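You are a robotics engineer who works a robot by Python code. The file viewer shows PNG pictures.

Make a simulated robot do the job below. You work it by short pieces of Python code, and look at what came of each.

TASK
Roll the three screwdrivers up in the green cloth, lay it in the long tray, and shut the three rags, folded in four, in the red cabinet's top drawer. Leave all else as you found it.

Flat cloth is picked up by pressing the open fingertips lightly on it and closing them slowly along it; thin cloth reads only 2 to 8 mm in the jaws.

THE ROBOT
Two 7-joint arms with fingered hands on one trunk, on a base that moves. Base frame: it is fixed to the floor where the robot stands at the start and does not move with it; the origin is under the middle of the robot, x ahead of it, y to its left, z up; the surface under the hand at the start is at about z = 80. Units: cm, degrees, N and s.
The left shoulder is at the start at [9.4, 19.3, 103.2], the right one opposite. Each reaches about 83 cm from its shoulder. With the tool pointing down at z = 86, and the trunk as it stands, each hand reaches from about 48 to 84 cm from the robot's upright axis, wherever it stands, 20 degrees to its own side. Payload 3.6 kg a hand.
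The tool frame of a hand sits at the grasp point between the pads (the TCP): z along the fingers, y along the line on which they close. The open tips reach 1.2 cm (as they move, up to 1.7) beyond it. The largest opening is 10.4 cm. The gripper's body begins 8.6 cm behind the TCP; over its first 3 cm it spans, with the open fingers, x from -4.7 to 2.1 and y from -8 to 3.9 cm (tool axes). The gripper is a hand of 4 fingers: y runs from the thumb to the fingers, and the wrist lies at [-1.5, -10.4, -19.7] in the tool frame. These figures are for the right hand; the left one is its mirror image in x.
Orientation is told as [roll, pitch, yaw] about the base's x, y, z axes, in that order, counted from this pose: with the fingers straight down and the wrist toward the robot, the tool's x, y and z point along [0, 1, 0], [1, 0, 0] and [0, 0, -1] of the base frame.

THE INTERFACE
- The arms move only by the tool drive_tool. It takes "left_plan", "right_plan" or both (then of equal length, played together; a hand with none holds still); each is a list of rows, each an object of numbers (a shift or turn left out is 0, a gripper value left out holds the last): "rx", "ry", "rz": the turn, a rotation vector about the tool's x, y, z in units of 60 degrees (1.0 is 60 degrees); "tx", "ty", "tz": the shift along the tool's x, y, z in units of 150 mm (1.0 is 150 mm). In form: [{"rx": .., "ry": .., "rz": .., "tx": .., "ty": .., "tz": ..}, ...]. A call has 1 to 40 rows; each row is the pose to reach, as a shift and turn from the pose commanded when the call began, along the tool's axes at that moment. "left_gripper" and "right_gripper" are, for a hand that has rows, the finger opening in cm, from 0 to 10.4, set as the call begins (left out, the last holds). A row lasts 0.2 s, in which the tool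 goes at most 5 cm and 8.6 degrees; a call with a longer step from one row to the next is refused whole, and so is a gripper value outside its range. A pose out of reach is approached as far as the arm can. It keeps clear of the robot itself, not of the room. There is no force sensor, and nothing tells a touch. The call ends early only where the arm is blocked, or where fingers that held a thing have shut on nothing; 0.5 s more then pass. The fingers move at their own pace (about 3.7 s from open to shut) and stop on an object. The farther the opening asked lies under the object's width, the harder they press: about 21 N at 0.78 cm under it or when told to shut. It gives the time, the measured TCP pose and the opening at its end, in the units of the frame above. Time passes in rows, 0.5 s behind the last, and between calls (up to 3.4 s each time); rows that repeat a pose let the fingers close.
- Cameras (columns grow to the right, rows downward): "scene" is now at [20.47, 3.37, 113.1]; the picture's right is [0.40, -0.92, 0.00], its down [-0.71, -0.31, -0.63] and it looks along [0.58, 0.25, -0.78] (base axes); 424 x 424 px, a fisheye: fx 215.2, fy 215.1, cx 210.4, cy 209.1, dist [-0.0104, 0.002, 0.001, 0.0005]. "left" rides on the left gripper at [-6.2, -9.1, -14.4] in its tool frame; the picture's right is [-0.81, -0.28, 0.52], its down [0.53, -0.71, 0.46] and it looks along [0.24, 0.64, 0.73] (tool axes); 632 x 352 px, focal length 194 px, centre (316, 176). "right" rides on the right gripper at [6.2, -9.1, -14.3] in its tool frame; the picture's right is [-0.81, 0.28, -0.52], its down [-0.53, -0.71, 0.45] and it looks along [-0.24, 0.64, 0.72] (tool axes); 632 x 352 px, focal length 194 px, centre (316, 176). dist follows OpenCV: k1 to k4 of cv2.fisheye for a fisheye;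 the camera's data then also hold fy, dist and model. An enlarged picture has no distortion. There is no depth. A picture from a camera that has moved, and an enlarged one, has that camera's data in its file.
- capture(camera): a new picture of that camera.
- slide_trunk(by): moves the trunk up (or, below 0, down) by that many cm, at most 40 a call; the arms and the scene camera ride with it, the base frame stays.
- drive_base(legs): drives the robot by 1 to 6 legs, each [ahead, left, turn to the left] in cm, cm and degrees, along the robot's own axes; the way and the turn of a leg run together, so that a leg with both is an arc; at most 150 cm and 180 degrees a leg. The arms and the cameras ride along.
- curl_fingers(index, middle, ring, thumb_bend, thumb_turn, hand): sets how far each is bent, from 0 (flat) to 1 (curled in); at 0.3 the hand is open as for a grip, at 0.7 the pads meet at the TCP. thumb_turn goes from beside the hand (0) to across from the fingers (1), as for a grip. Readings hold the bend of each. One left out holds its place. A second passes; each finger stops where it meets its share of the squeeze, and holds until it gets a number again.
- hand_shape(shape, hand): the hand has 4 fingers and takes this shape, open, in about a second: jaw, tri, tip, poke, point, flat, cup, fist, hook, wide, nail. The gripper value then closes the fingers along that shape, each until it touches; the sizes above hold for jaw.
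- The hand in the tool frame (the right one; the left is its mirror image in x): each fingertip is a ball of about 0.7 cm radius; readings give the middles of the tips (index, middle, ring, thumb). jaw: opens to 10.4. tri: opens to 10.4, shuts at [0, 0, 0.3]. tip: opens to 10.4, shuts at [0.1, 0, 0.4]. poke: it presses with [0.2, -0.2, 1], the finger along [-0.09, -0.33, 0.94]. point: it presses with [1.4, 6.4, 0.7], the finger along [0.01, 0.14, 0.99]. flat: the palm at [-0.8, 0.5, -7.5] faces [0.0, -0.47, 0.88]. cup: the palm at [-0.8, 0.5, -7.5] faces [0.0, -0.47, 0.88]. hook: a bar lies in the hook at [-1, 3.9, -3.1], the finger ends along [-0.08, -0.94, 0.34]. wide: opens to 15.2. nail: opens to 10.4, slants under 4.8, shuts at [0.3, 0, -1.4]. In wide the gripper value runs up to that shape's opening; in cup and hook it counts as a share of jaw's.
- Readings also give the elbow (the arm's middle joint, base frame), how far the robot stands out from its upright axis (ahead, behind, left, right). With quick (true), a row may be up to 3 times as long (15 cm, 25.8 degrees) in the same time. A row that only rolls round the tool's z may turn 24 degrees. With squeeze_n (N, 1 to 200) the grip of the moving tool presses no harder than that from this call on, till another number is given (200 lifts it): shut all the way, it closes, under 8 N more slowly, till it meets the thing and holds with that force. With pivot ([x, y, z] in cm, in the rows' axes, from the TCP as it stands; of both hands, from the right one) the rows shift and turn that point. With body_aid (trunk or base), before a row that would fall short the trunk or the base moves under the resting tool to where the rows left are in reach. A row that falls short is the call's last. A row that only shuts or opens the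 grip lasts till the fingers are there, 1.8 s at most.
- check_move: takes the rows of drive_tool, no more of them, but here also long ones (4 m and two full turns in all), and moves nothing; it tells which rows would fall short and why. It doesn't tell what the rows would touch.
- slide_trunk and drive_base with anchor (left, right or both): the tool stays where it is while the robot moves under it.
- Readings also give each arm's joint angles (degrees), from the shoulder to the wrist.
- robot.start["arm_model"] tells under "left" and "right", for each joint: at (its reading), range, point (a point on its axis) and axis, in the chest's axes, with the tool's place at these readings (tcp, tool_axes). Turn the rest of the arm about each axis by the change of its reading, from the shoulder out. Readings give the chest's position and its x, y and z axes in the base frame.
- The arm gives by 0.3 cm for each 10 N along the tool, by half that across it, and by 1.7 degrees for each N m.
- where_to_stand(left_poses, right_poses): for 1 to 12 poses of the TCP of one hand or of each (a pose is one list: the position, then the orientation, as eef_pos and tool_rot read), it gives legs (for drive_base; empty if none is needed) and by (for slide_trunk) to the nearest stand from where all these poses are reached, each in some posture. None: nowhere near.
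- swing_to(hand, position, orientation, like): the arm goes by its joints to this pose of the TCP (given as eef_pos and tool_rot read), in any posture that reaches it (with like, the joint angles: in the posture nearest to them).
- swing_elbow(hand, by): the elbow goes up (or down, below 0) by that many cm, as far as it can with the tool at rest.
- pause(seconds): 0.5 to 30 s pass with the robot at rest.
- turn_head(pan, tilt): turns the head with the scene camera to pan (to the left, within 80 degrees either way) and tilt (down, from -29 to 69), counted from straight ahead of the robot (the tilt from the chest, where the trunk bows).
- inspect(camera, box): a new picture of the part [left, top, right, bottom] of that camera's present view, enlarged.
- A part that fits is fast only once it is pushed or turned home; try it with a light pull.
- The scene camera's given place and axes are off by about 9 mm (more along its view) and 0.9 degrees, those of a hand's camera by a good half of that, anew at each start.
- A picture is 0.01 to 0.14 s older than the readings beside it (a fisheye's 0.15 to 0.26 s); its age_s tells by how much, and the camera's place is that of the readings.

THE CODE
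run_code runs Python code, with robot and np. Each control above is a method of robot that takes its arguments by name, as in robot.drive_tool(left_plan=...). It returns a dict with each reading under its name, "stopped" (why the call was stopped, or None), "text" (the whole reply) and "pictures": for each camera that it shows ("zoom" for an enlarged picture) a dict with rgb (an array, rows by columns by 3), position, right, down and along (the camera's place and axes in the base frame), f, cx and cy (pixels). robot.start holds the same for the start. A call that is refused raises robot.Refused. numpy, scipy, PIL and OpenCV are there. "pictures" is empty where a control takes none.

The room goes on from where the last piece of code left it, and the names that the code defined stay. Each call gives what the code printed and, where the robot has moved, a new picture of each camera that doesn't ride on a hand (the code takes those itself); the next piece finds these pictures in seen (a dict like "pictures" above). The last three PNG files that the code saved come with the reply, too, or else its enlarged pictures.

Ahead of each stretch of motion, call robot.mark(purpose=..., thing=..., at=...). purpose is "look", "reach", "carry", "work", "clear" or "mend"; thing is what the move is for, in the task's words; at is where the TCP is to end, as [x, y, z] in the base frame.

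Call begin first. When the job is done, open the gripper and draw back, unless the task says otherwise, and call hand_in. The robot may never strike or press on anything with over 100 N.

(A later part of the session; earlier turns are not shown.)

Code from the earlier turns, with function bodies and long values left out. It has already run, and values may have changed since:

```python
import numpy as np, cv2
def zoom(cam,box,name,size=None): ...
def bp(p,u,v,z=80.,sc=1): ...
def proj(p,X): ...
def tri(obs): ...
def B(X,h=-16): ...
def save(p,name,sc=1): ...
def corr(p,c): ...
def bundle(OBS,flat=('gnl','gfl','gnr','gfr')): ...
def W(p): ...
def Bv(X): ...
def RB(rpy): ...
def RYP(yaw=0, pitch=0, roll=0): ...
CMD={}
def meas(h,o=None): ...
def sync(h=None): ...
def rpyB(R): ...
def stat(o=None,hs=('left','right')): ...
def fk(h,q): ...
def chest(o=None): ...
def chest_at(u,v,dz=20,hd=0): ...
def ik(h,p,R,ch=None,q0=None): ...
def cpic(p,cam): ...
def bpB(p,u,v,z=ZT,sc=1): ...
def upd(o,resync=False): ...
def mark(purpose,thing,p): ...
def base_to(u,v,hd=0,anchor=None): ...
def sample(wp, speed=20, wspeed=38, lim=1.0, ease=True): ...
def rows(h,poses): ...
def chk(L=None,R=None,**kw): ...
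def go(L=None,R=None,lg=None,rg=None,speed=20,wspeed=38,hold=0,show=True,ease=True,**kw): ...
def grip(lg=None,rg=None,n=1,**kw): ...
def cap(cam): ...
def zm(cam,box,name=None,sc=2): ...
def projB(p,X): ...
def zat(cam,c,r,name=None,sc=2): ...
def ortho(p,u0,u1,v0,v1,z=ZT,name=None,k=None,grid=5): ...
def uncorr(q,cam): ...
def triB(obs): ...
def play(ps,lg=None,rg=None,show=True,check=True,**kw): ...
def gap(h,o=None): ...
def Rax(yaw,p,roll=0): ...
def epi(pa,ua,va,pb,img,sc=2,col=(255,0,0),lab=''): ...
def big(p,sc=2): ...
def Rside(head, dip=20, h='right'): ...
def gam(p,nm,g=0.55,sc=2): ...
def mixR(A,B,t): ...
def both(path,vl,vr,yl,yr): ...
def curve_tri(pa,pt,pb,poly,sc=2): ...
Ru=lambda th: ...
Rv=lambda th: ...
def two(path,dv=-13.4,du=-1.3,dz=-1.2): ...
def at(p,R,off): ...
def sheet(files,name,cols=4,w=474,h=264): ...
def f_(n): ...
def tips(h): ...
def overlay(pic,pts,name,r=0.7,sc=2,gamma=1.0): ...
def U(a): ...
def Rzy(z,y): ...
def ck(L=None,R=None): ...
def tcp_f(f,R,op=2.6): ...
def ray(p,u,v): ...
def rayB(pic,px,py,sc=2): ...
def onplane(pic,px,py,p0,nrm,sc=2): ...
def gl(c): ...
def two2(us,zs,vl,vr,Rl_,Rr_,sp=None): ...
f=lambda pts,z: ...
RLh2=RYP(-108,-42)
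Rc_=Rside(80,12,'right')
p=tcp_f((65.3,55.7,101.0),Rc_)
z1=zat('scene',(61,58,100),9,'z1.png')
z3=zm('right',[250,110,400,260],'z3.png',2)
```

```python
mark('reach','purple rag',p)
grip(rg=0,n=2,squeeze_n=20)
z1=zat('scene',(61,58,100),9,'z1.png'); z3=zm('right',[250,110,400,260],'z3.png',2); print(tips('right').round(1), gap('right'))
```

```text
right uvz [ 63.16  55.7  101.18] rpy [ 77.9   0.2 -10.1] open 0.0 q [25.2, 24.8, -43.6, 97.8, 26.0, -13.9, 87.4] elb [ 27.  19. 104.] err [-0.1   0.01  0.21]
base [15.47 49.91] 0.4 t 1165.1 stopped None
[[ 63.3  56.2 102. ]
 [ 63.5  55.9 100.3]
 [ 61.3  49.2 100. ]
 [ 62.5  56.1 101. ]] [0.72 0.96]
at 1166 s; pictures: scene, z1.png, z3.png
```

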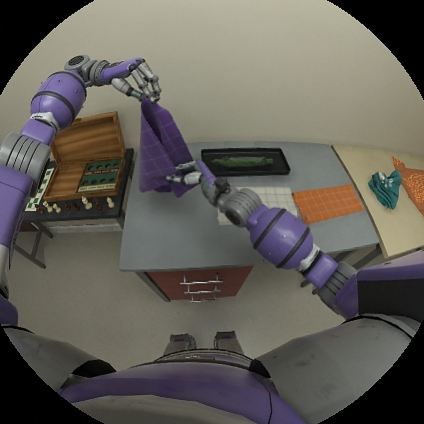

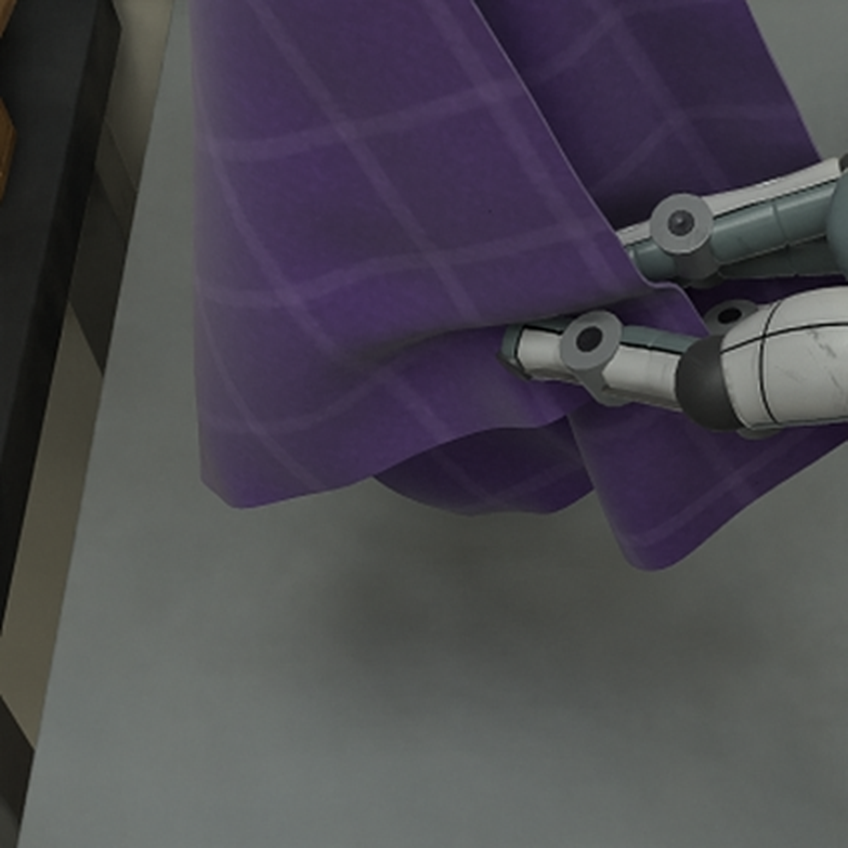

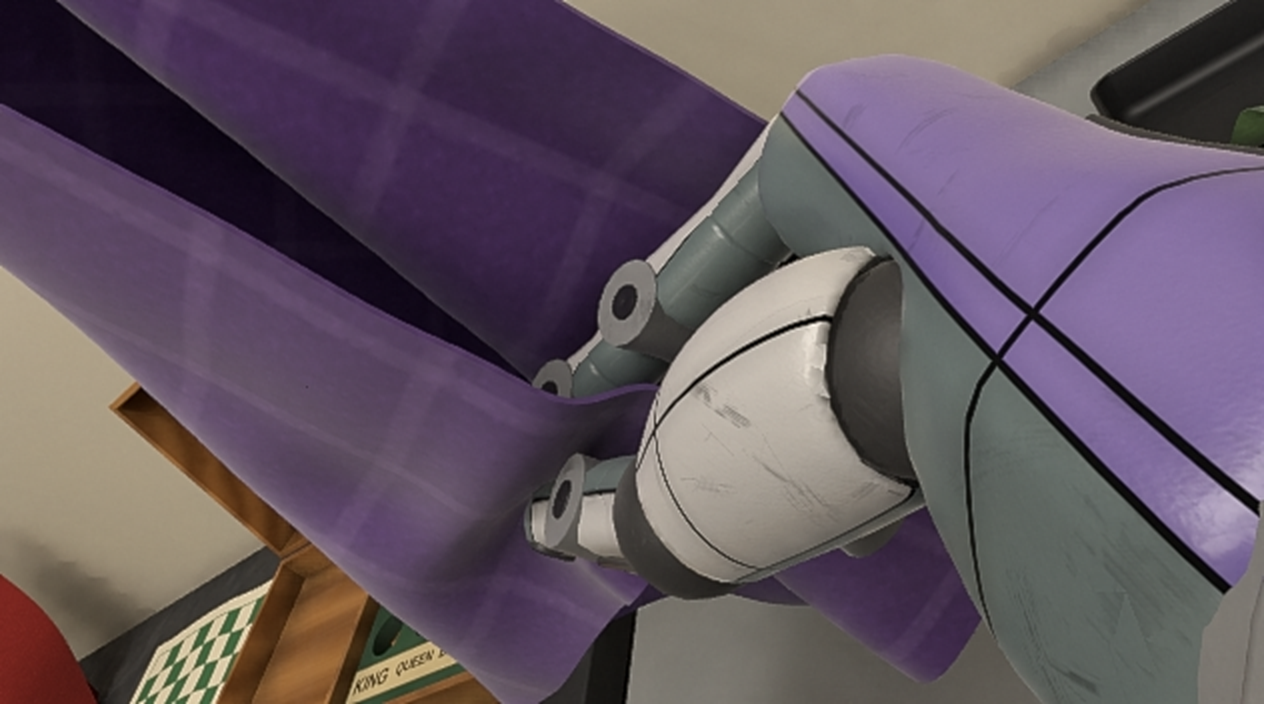

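```python
Rl=Rv(-30)@Ru(-25)@RYP(-8); Rr=Rv(-30)@Ru(12)@RYP(8)
pL0=np.array(CMD['left'][0]); pR0=np.array(CMD['right'][0]); print(pL0,pR0,np.linalg.norm(pL0-pR0))
pL1=np.array((64,61,119.5))
L=[];R=[]
for t in np.linspace(0,1,7)[1:]:
    pl_=pL0*(1-t)+pL1*t; ph=np.radians(3.5+t*82.5); d=np.array([-0.125*(1-t),-np.sin(ph),-np.cos(ph)]); d/=np.linalg.norm(d)
    L.append((pl_,mixR(RLh2,Rl,t))); R.append((pl_+d*(21.6 if t<1 else 21.8),mixR(Rc_,Rr,t)))
for a,b in zip(L,R): print(a[0].round(1),b[0].round(1))
ck(L=L,R=R)
```

```text
[ 66.  57. 123.] [ 63.27  55.69 100.97] 22.23256869072498
[ 65.7  57.7 122.4] [ 63.4  51.3 101.9]
[ 65.3  58.3 121.8] [ 63.5  47.2 103.4]
[ 65.   59.  121.2] [ 63.7  43.8 105.9]
[ 64.7  59.7 120.7] [ 63.8  41.3 109.4]
[ 64.3  60.3 120.1] [ 63.9  39.8 113.5]
[ 64.   61.  119.5] [ 64.   39.3 118. ]
13 rows: every row is in reach
at 1166 s; pictures: scene
```

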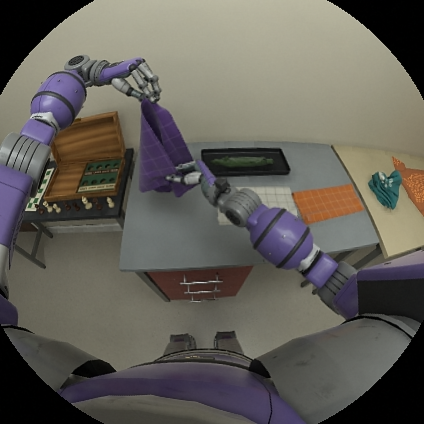

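```python
mark('work','purple rag',R[-1][0])
go(L=L,R=R,speed=14,wspeed=30)
ps=cap('scene'); save(ps,'s.png',2); z1=zat('scene',(63,50,108),18,'z1.png'); print(gap('left'),gap('right'))
```

```text
left uvz [ 63.91  60.99 119.58] rpy [-19.9 -33.3  -9.2] open 0.0 q [52.4, 55.8, -42.4, 128.5, 32.7, -50.3, 59.8] elb [ 31.  94. 119.] err [-0.09 -0.01  0.08]
right uvz [ 63.81  39.3  118.12] rpy [  7.1 -31.2   9.3] open 0.0 q [56.9, 51.0, -48.3, 132.1, 22.5, -68.8, 60.9] elb [ 34.   8. 119.] err [-0.19  0.05  0.14]
base [15.47 49.91] 0.4 t 1169.3 stopped None
[0.98 0.39] [0.72 0.77]
at 1170 s; pictures: scene, s.png, z1.png
```

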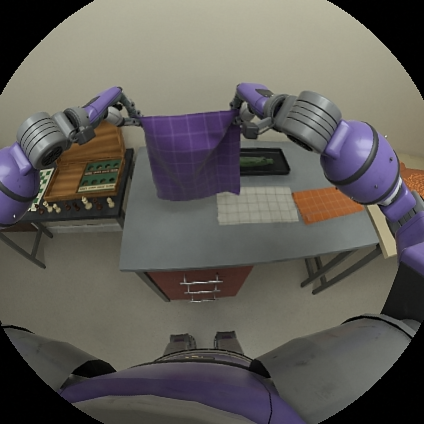

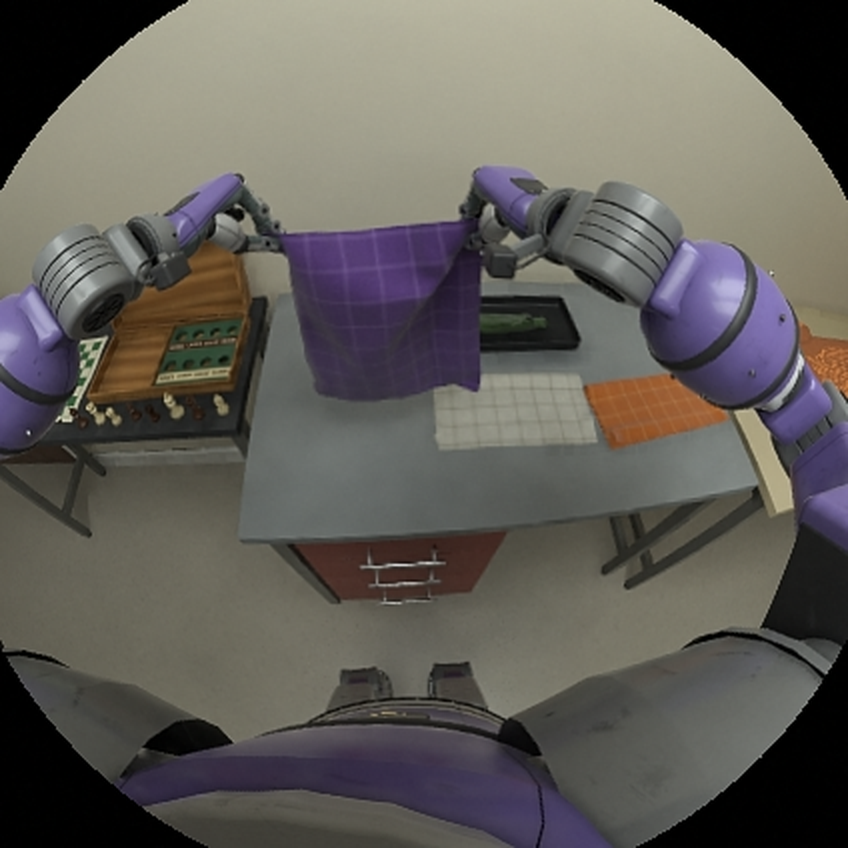

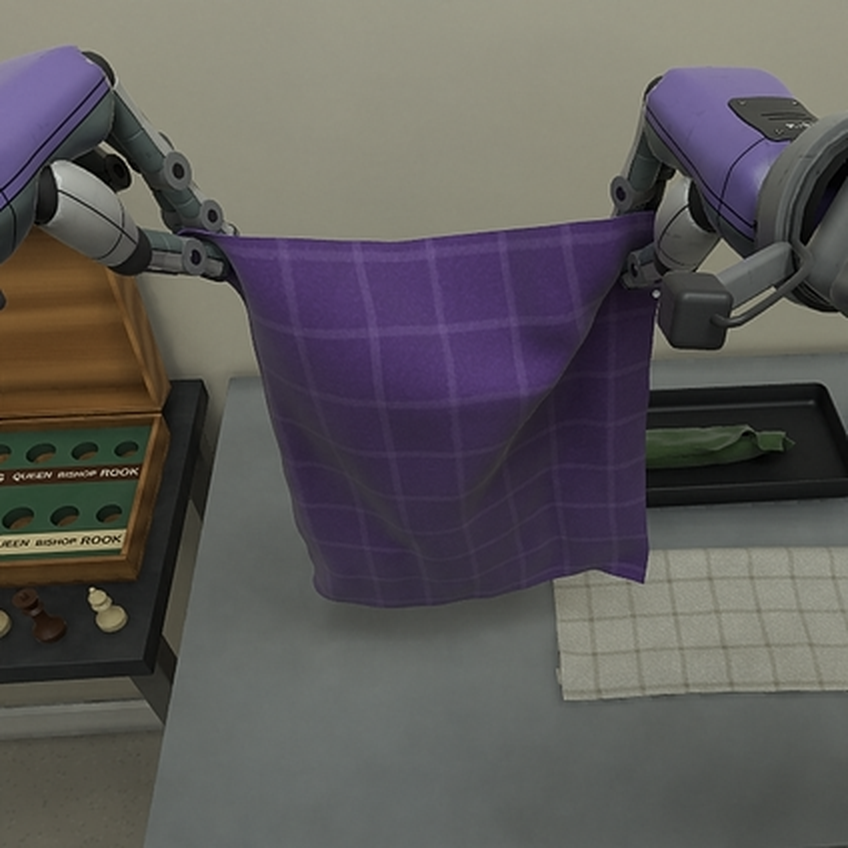

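```python
pl=cap('left'); pr=cap('right'); gam(pl,'l.png',0.7); gam(pr,'r.png',0.7); z2=zat('scene',(64,60,116),6,'z2.png')
```

```text
at 1170 s; pictures: l.png, r.png, z2.png
```

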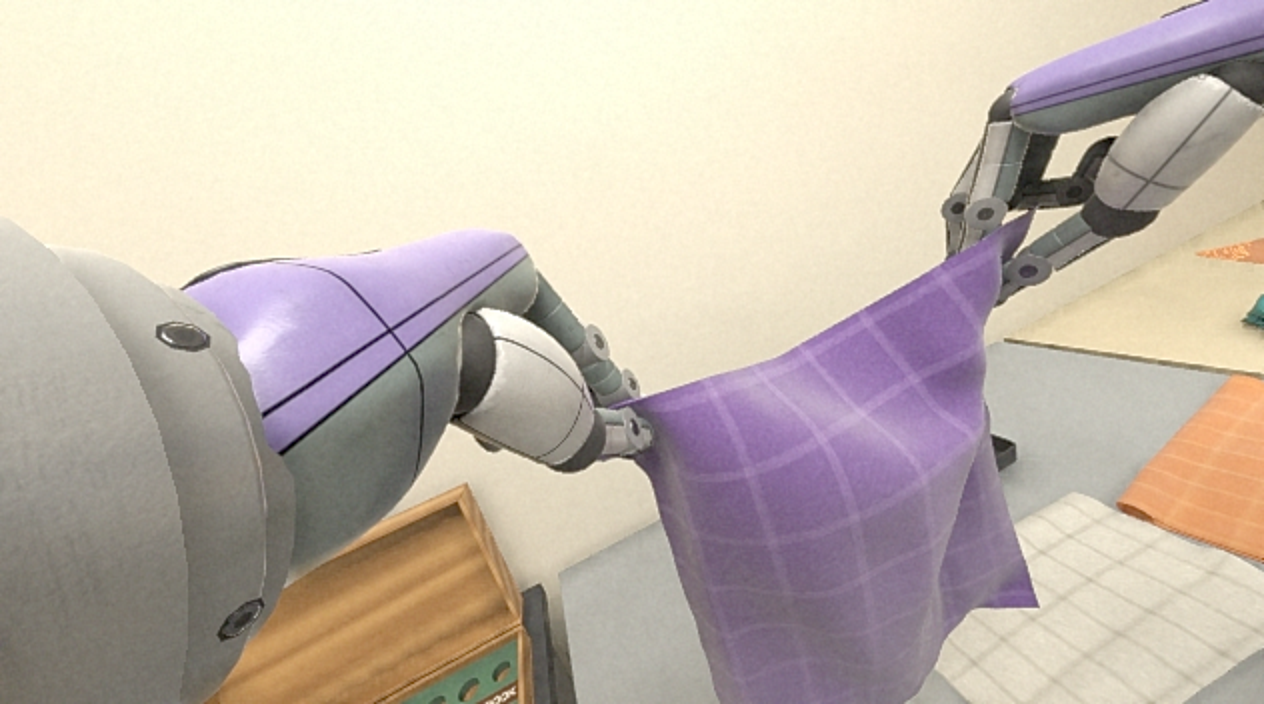

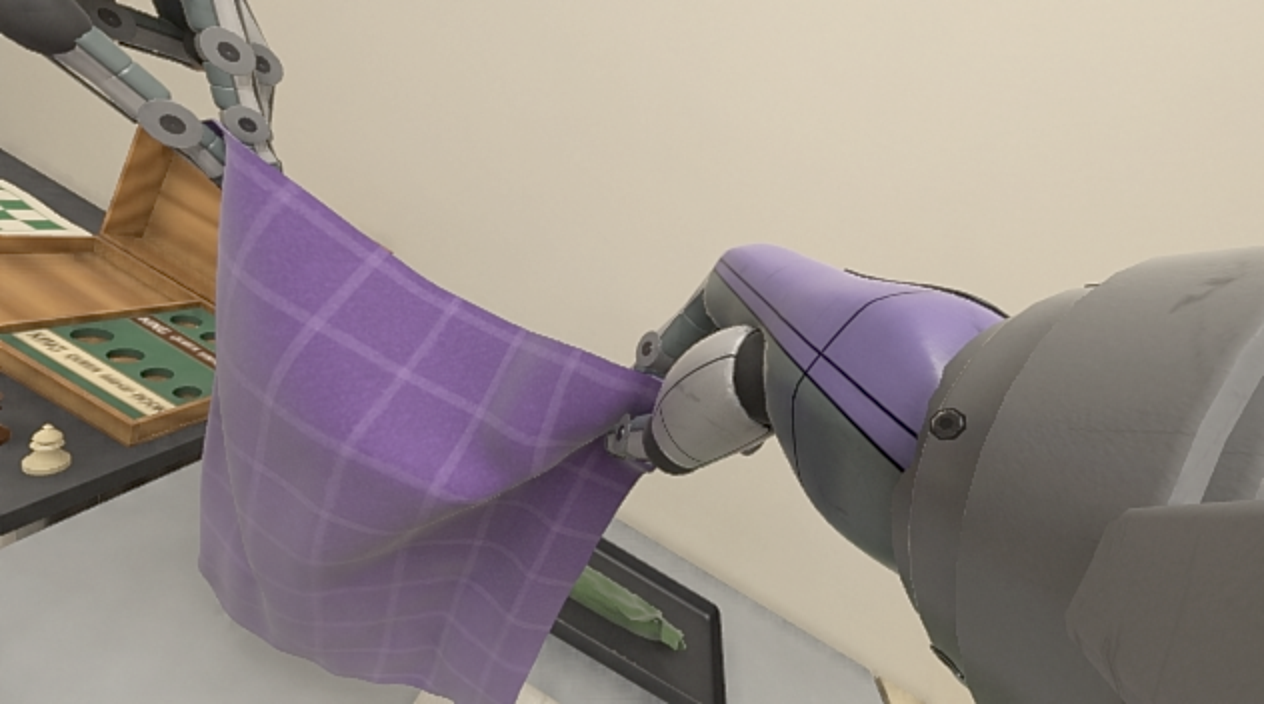

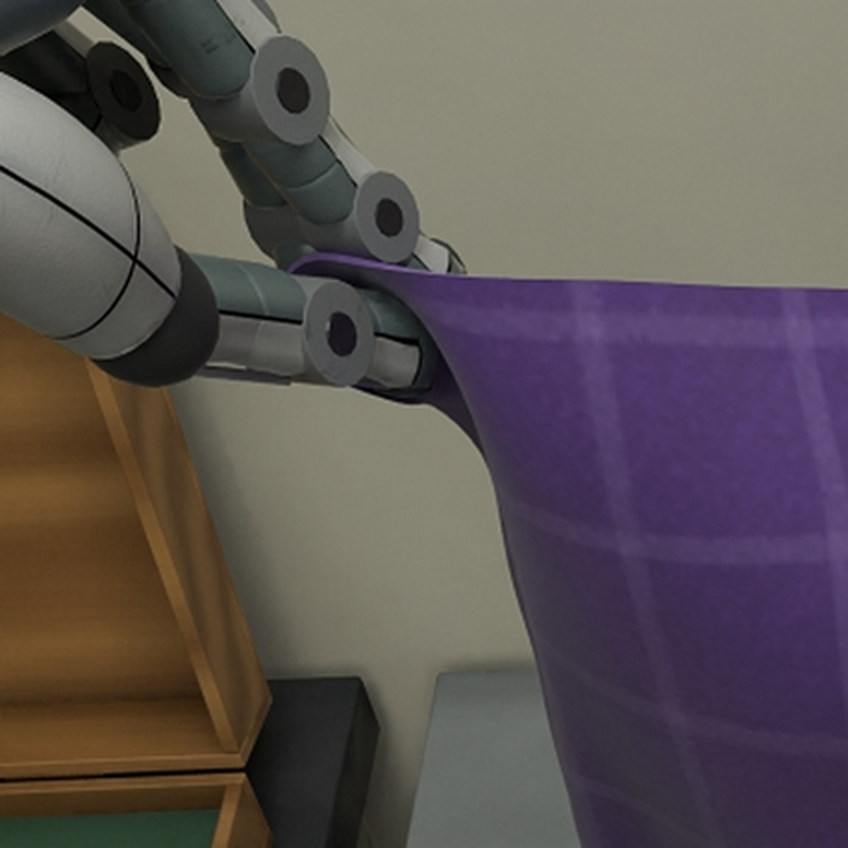

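```python
print(triB([(z1,138,560,2),(pr,131,425,2)]))
print(triB([(ps,233,225,2),(pl,466,486,2)]))
print(triB([(z1,165,415,2),(pl,521,622,2)]))
print('bottom right',triB([(z1,645,582,2),(pl,1039,606,2)]))
print('top right',triB([(z1,655,212,2),(pl,1035,208,2)]))
print(curve_tri(z1,(432,603),pr,[(200,565),(228,612),(270,642),(330,670),(420,687)]))
print(curve_tri(pr,(200,565),z1,[(300,520),(315,590),(335,602),(385,607)]))
print(curve_tri(z1,(382,243),pr,[(225,135),(300,190),(390,250),(450,295),(530,332)]))
```

```text
(array([73.09, 78.92, 84.95]), [0.16, 0.16])
(array([101.05,  81.  , 102.36]), [0.17, 0.17])
(array([97.07, 81.99, 80.8 ]), [0.01, 0.01])
bottom right (array([64.03, 35.16, 89.59]), [0.1, 0.1])
top right (array([ 61.42,  39.1 , 121.82]), [0.05, 0.05])
(array([63.77, 52.42, 88.64]), 0.0)
(array([66.15, 61.27, 86.94]), 0.01)
(array([ 64.56,  52.5 , 118.75]), 0.0)
at 1170 s; pictures: none, as the robot has not moved
```

```python
mark('carry','purple rag',(58,48,118))
base_to(10,58)
stat()
dv=22.8; vL,vR=70.0,47.3
trR=[(57.5,111.6),(61,109.2),(66.5,106.1),(71,101.6),(75,96.7)]
L=[((u_,vL,z_+2.8),Rl) for u_,z_ in trR]; R=[((u_,vR,z_),Rr) for u_,z_ in trR]
ck(L=L,R=R)
Rl2=Rv(-46)@Ru(-18)@RYP(-8); Rr2=Rv(-46)@Ru(12)@RYP(8)
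F_=74.5
revR=[(0.7,13.5),(-3.3,11.4),(-7.8,8.4),(-10.6,5.5),(-11.1,2.9)]; revL=[(0.85,16.3),(-4,13.8),(-9.4,10.1),(-13,6.4),(-13.9,2.9)]
L2=[((F_+a,vL,80.1+b),Rl2) for a,b in revL]; R2=[((F_+a,vR,80.1+b),Rr2) for a,b in revR]
ck(L=L+L2,R=R+R2)
```

```text
left uvz [ 58.43  68.9  119.6 ] rpy [-19.9 -33.3  -9.7] open 0.0 q [52.4, 55.7, -42.5, 128.4, 32.8, -50.3, 59.7] elb [ 25. 102. 119.] err [0. 0. 0.]
right uvz [ 58.2   47.23 118.17] rpy [  7.2 -31.3   8.9] open 0.0 q [56.8, 51.1, -48.2, 132.1, 22.5, -68.7, 61.0] elb [ 28.  16. 119.] err [0. 0. 0.]
base [ 9.86 57.9 ] 0.2 t 1172.2 stopped None
9 rows: every row is in reach
16 rows: every row is in reach
at 1173 s; pictures: scene
```

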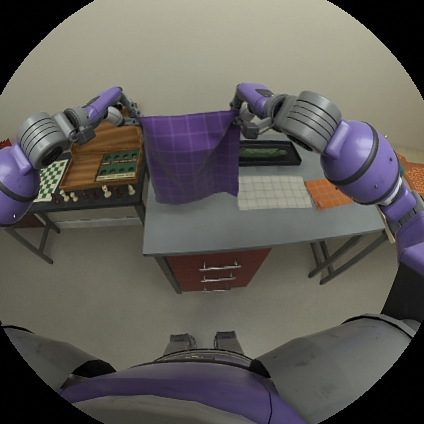

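```python
mark('work','purple rag',R[0][0])
go(L=L[:1],R=R[:1],speed=12)
z1=zat('scene',(60,58,98),18,'z1.png'); pr=cap('right'); pl=cap('left'); gam(pr,'r.png',0.7); gam(pl,'l.png',0.7); print(gap('left'),gap('right'))
```

```text
left uvz [ 57.54  69.94 114.41] rpy [-20.4 -33.4  -8.6] open 0.0 q [41.5, 57.7, -41.3, 128.7, 23.6, -43.5, 63.0] elb [ 22. 103. 118.] err [ 0.04 -0.06  0.01]
right uvz [ 57.51  47.21 111.59] rpy [  7.3 -31.3   9.4] open 0.0 q [46.2, 51.8, -50.4, 131.0, 11.1, -61.2, 63.9] elb [ 25.  16. 116.] err [ 0.01 -0.09 -0.01]
base [ 9.84 57.93] 0.2 t 1174.0 stopped None
[0.98 0.39] [0.72 0.77]
at 1175 s; pictures: scene, z1.png, r.png, l.png
```

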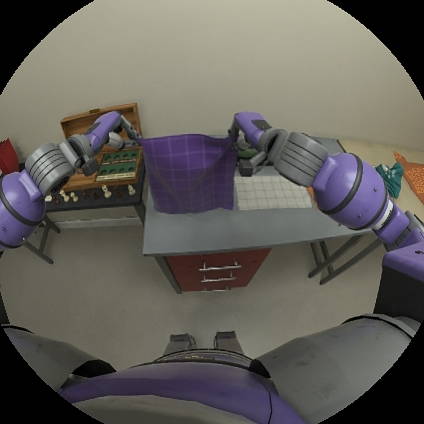

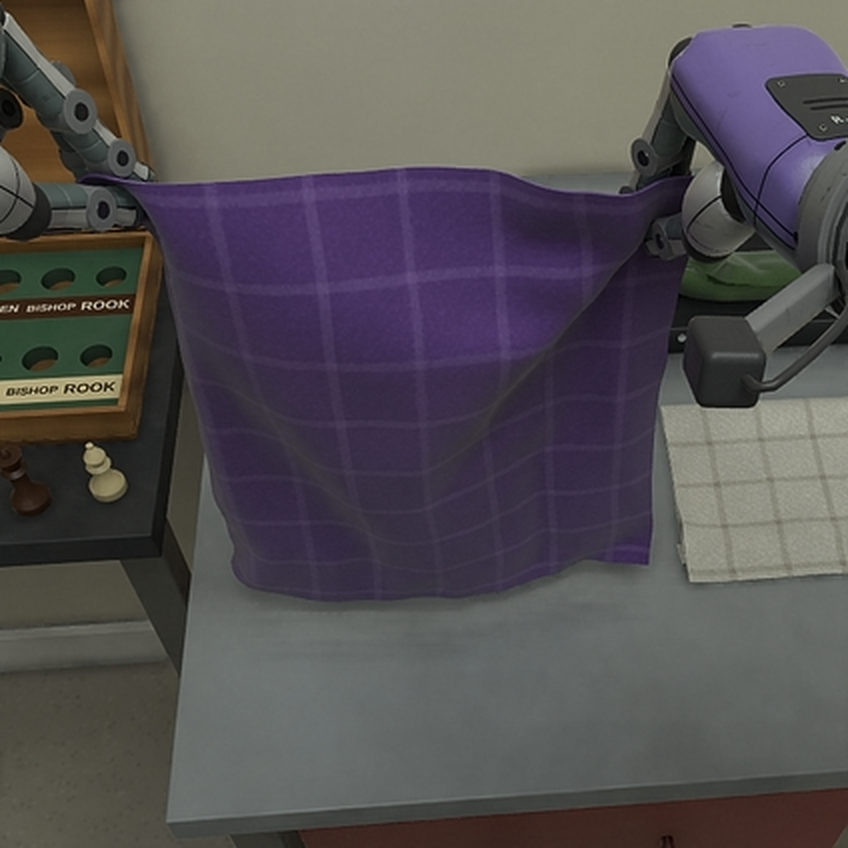

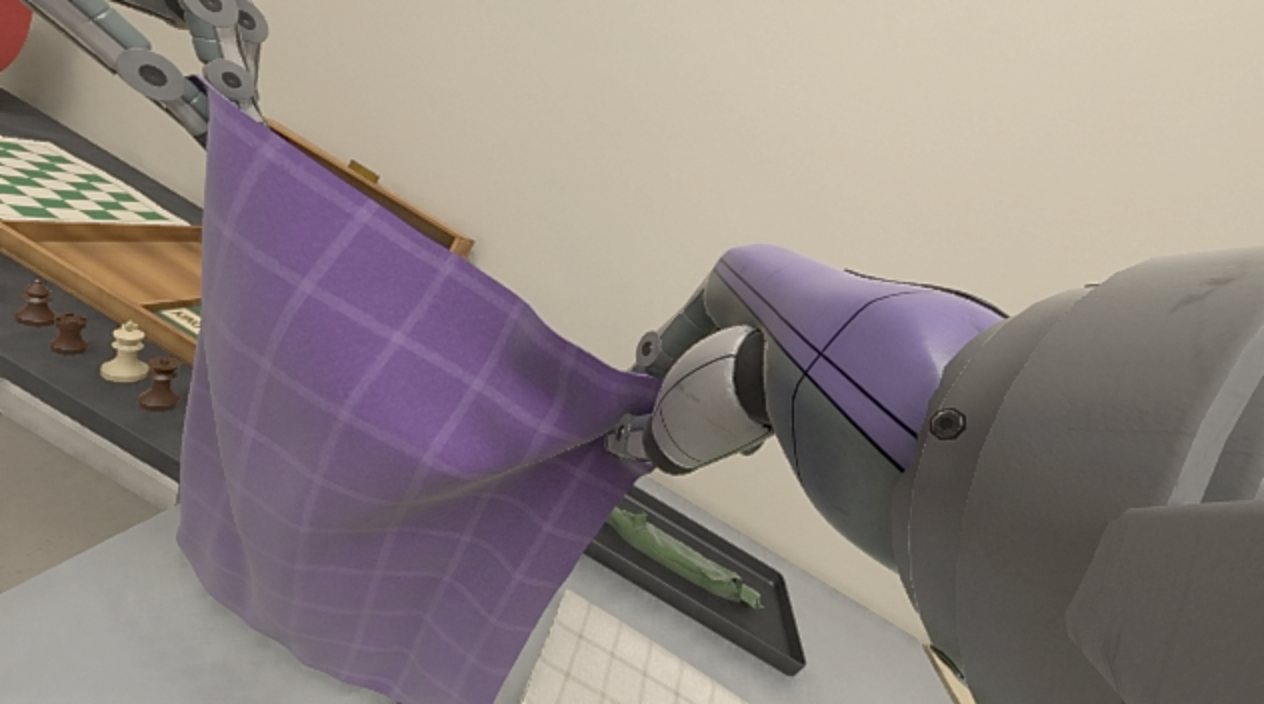

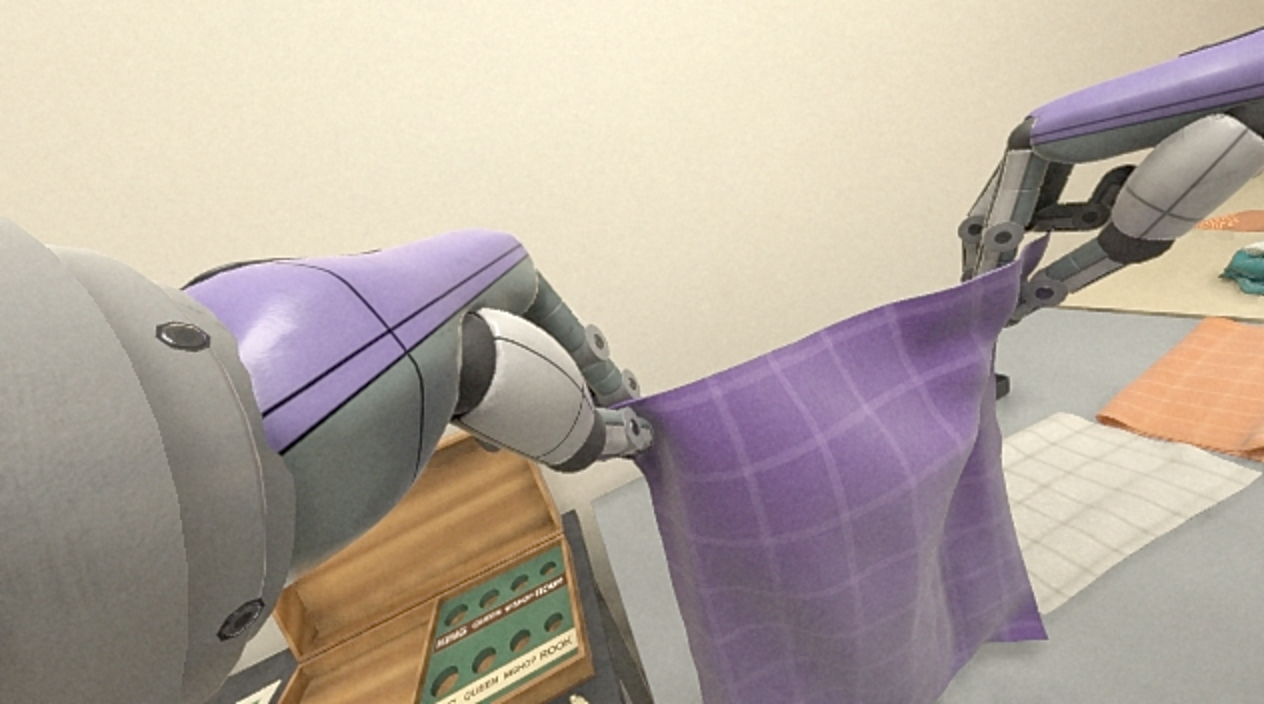

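```python
mark('work','purple rag',R[-1][0])
go(L=L[1:],R=R[1:],speed=10)
z1=zat('scene',(64,58,86),18,'z1.png'); ps=cap('scene'); ortho(z1,50,80,40,78,name='o.png'); print(gap('left'),gap('right'))
```

```text
left uvz [75.06 69.98 99.53] rpy [-20.5 -33.3  -8.6] open 0.0 q [57.1, 33.7, -62.7, 68.7, 35.6, -8.8, 42.0] elb [ 32.  93. 115.] err [ 0.06 -0.02  0.03]
right uvz [75.11 47.23 96.67] rpy [  7.3 -31.3   9.4] open 0.0 q [52.3, 28.2, -57.1, 71.2, 5.6, -23.6, 56.9] elb [ 32.  26. 112.] err [ 0.11 -0.07 -0.03]
base [ 9.84 57.93] 0.2 t 1179.2 stopped None
[0.98 0.23] [0.72 0.77]
at 1180 s; pictures: scene, z1.png, o.png
```

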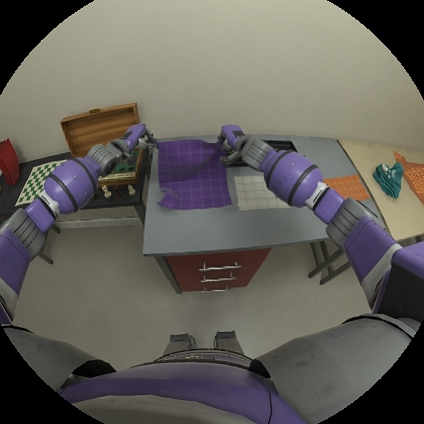

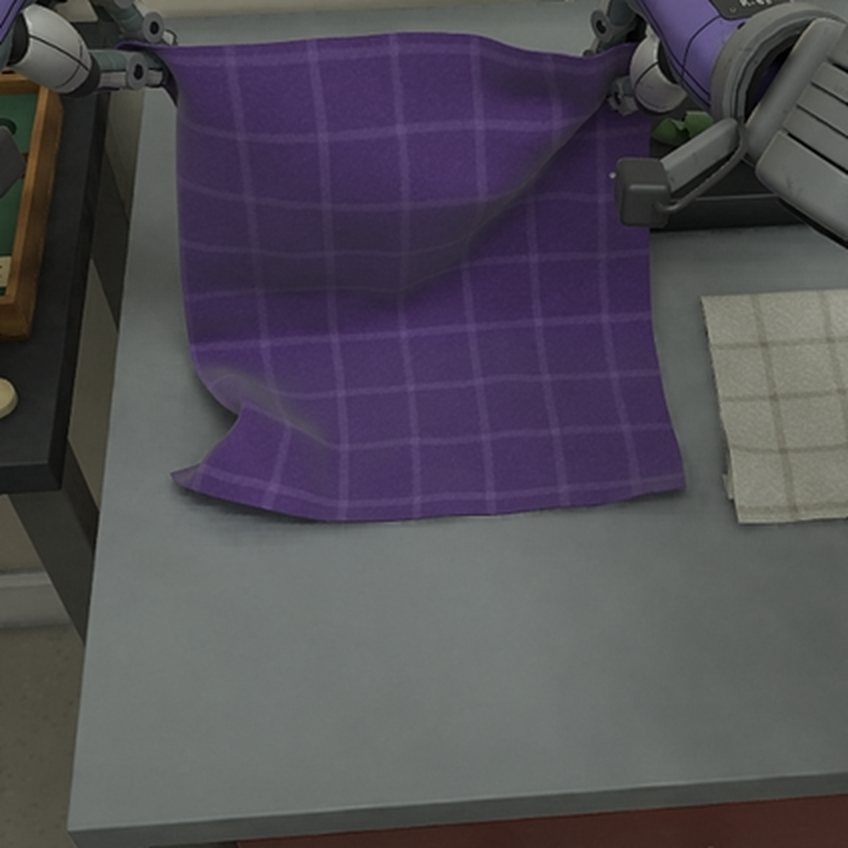

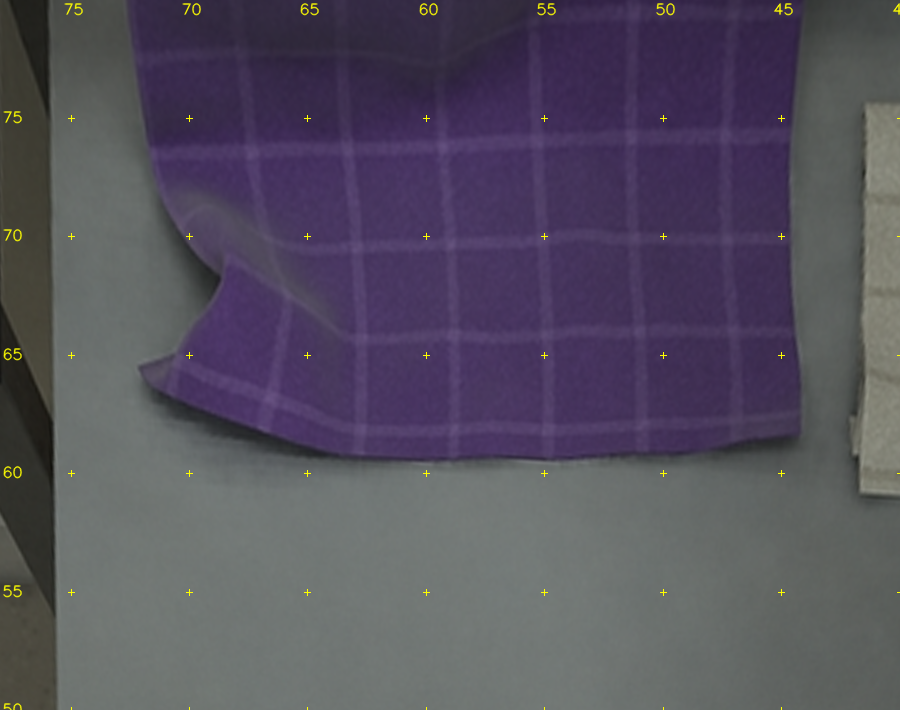

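```python
Rl3=Rv(-8)@Ru(-22)@RYP(-8); Rr3=Rv(-15)@Ru(12)@RYP(8)
L=[((74,70.2,107.5),Rl3)]; R=[((74,47.5,103),Rr3)]
ck(L=L,R=R)
mark('mend','purple rag',L[-1][0])
go(L=L,R=R,speed=8,wspeed=25)
z1=zat('scene',(64,58,88),18,'z1.png'); pr=cap('right'); gam(pr,'r.png',0.7); print(gap('left'),gap('right'))
```

```text
4 rows: every row is in reach
left uvz [ 74.01  70.14 107.54] rpy [-20.8 -10.9  -7.8] open 0.0 q [81.4, 36.7, -78.6, 71.5, 71.6, -36.6, 34.1] elb [ 36.  94. 125.] err [ 0.01 -0.06  0.04]
right uvz [ 74.05  47.4  102.99] rpy [  9.6 -16.4   8.1] open 0.0 q [69.8, 33.1, -69.1, 76.7, 39.4, -41.1, 46.3] elb [ 36.  24. 120.] err [ 0.05 -0.1  -0.01]
base [ 9.84 57.93] 0.2 t 1185.8 stopped None
[1.05 0.44] [0.8  0.77]
at 1186 s; pictures: scene, z1.png, r.png
```

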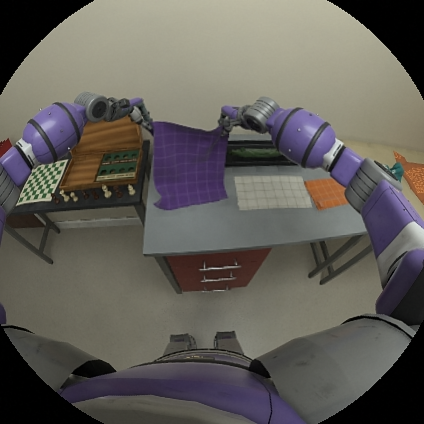

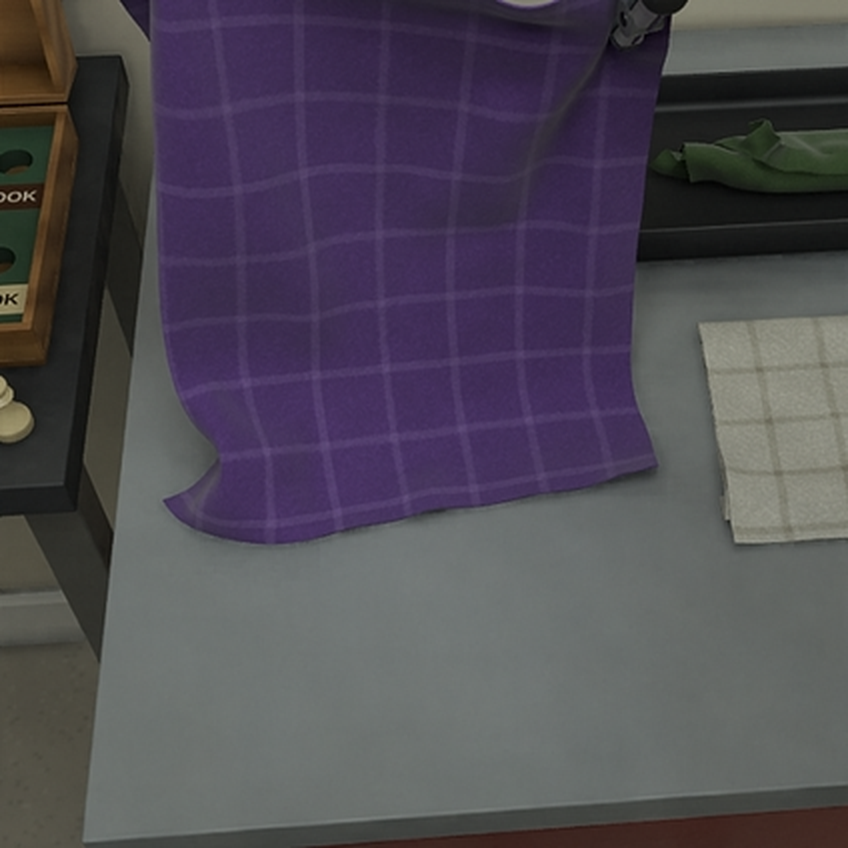

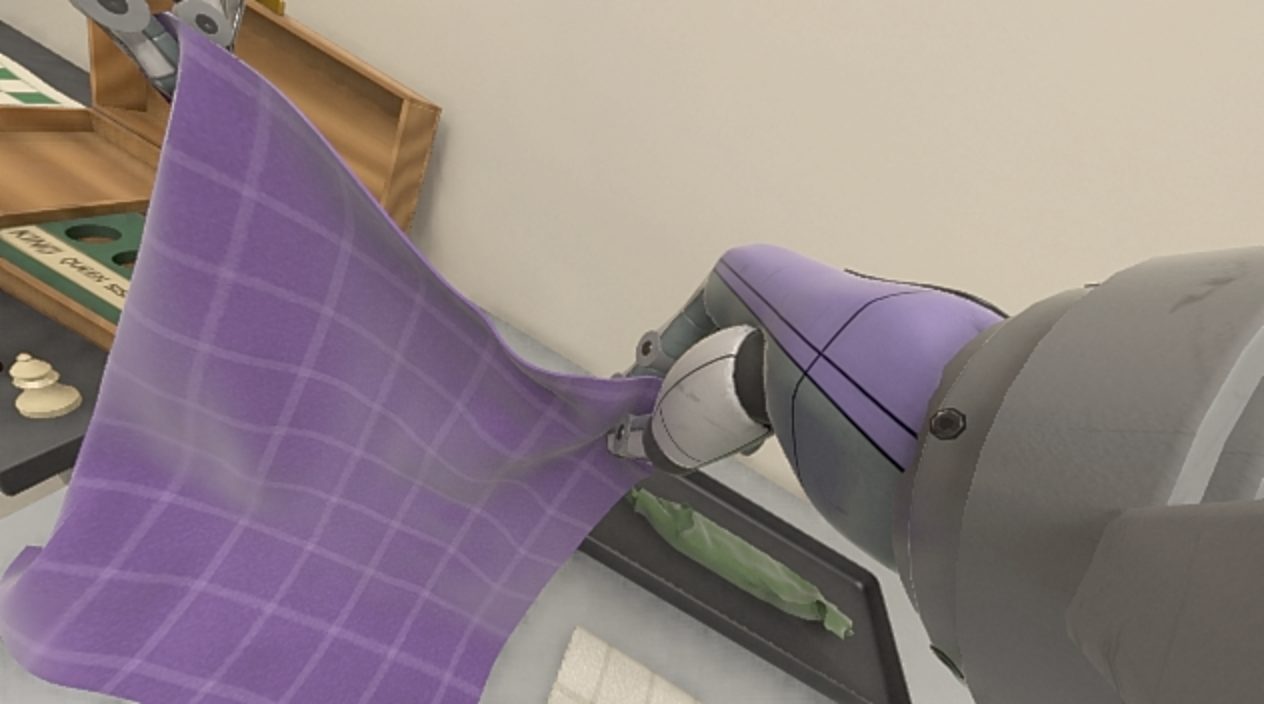

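```python
z2=zat('scene',(74,69,104),8,'z2.png'); z3=zat('scene',(66,69,82),7,'z3.png'); pl=cap('left'); gam(pl,'l.png',0.7)
```

```text
at 1186 s; pictures: z2.png, z3.png, l.png
```

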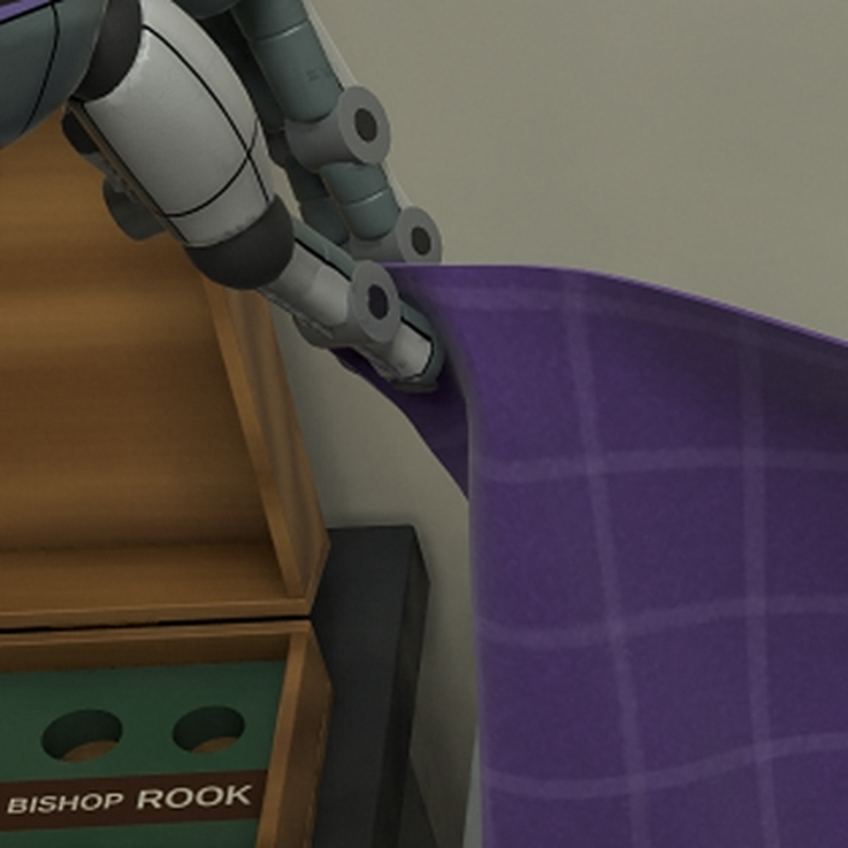

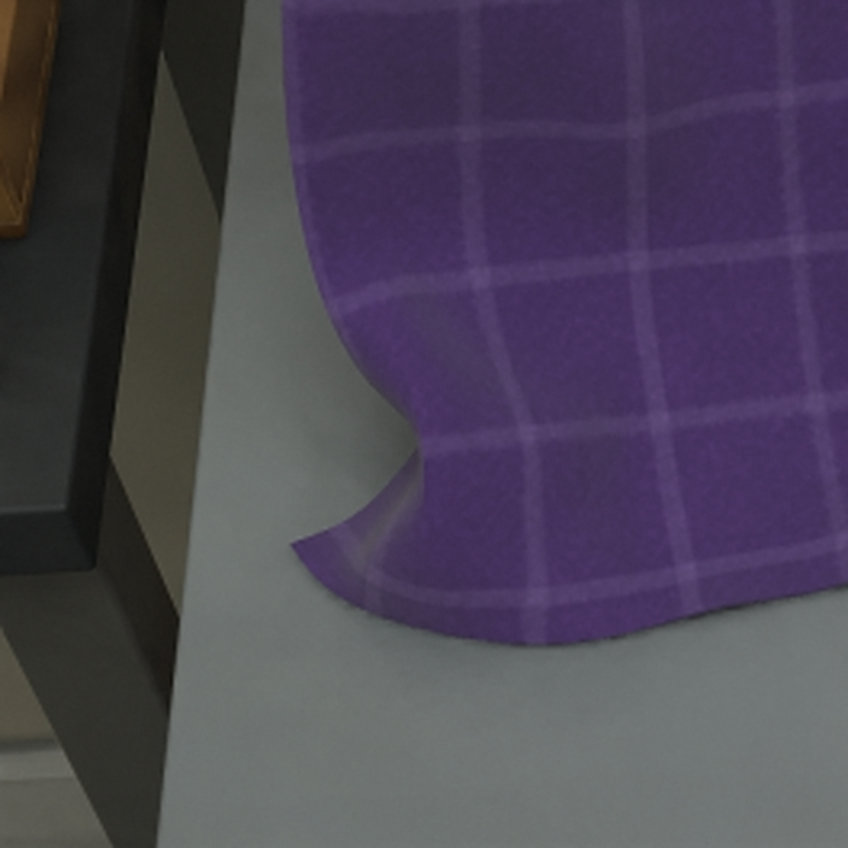

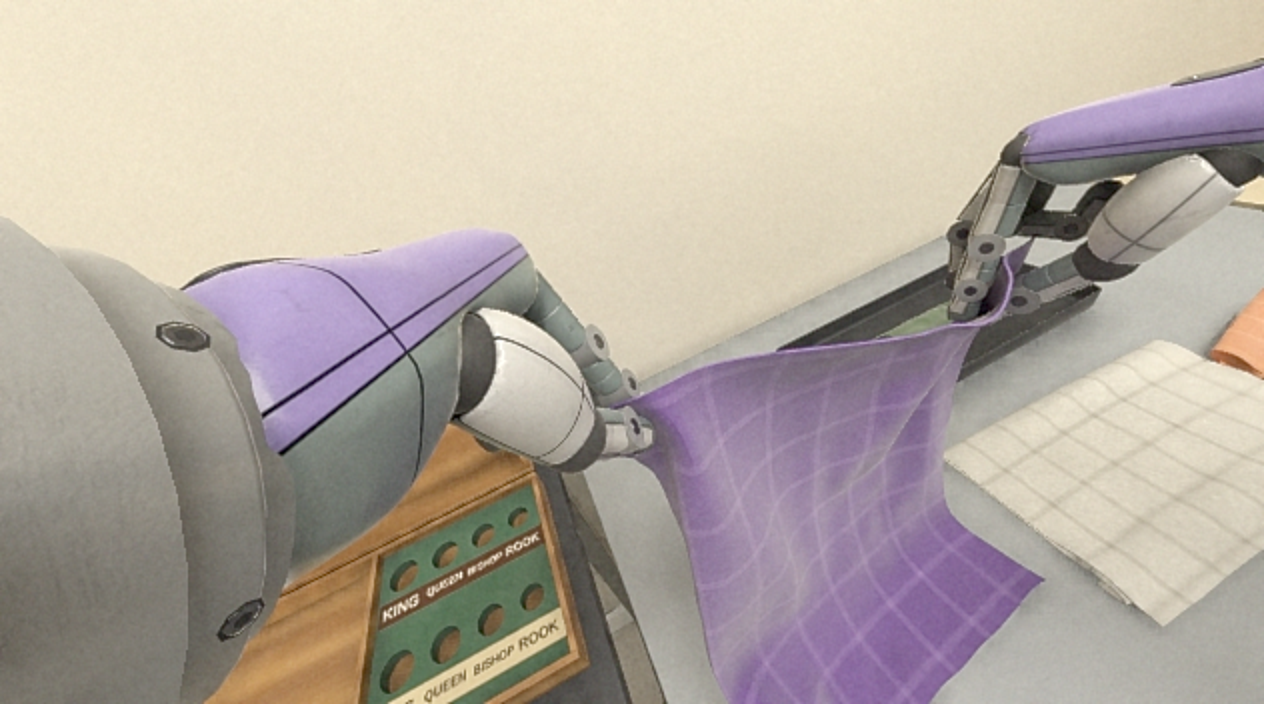

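```python
Rl3=Rv(-12)@Ru(-6)@RYP(-8)
L=[((73.5,70.0,111),Rl3)]; R=[((71,47.8,105.5),Rr3)]
ck(L=L,R=R)
mark('mend','purple rag',L[-1][0])
go(L=L,R=R,speed=8,wspeed=25)
z1=zat('scene',(64,58,88),18,'z1.png'); pr=cap('right'); gam(pr,'r.png',0.7); print(gap('left'),gap('right'))
```

```text
4 rows: every row is in reach
left uvz [ 73.47  69.88 110.92] rpy [ -4.2 -12.8  -8. ] open 0.0 q [87.7, 35.3, -82.3, 81.0, 50.3, -50.8, 49.2] elb [ 37.  93. 127.] err [-0.03 -0.12 -0.08]
right uvz [ 71.1   47.65 105.47] rpy [  9.6 -16.5   8.1] open 0.0 q [69.2, 37.6, -67.4, 88.0, 37.1, -47.5, 50.9] elb [ 34.  22. 120.] err [ 0.1  -0.15 -0.03]
base [ 9.84 57.93] 0.2 t 1188.5 stopped None
[1.05 0.37] [0.8  0.77]
at 1189 s; pictures: scene, z1.png, r.png
```

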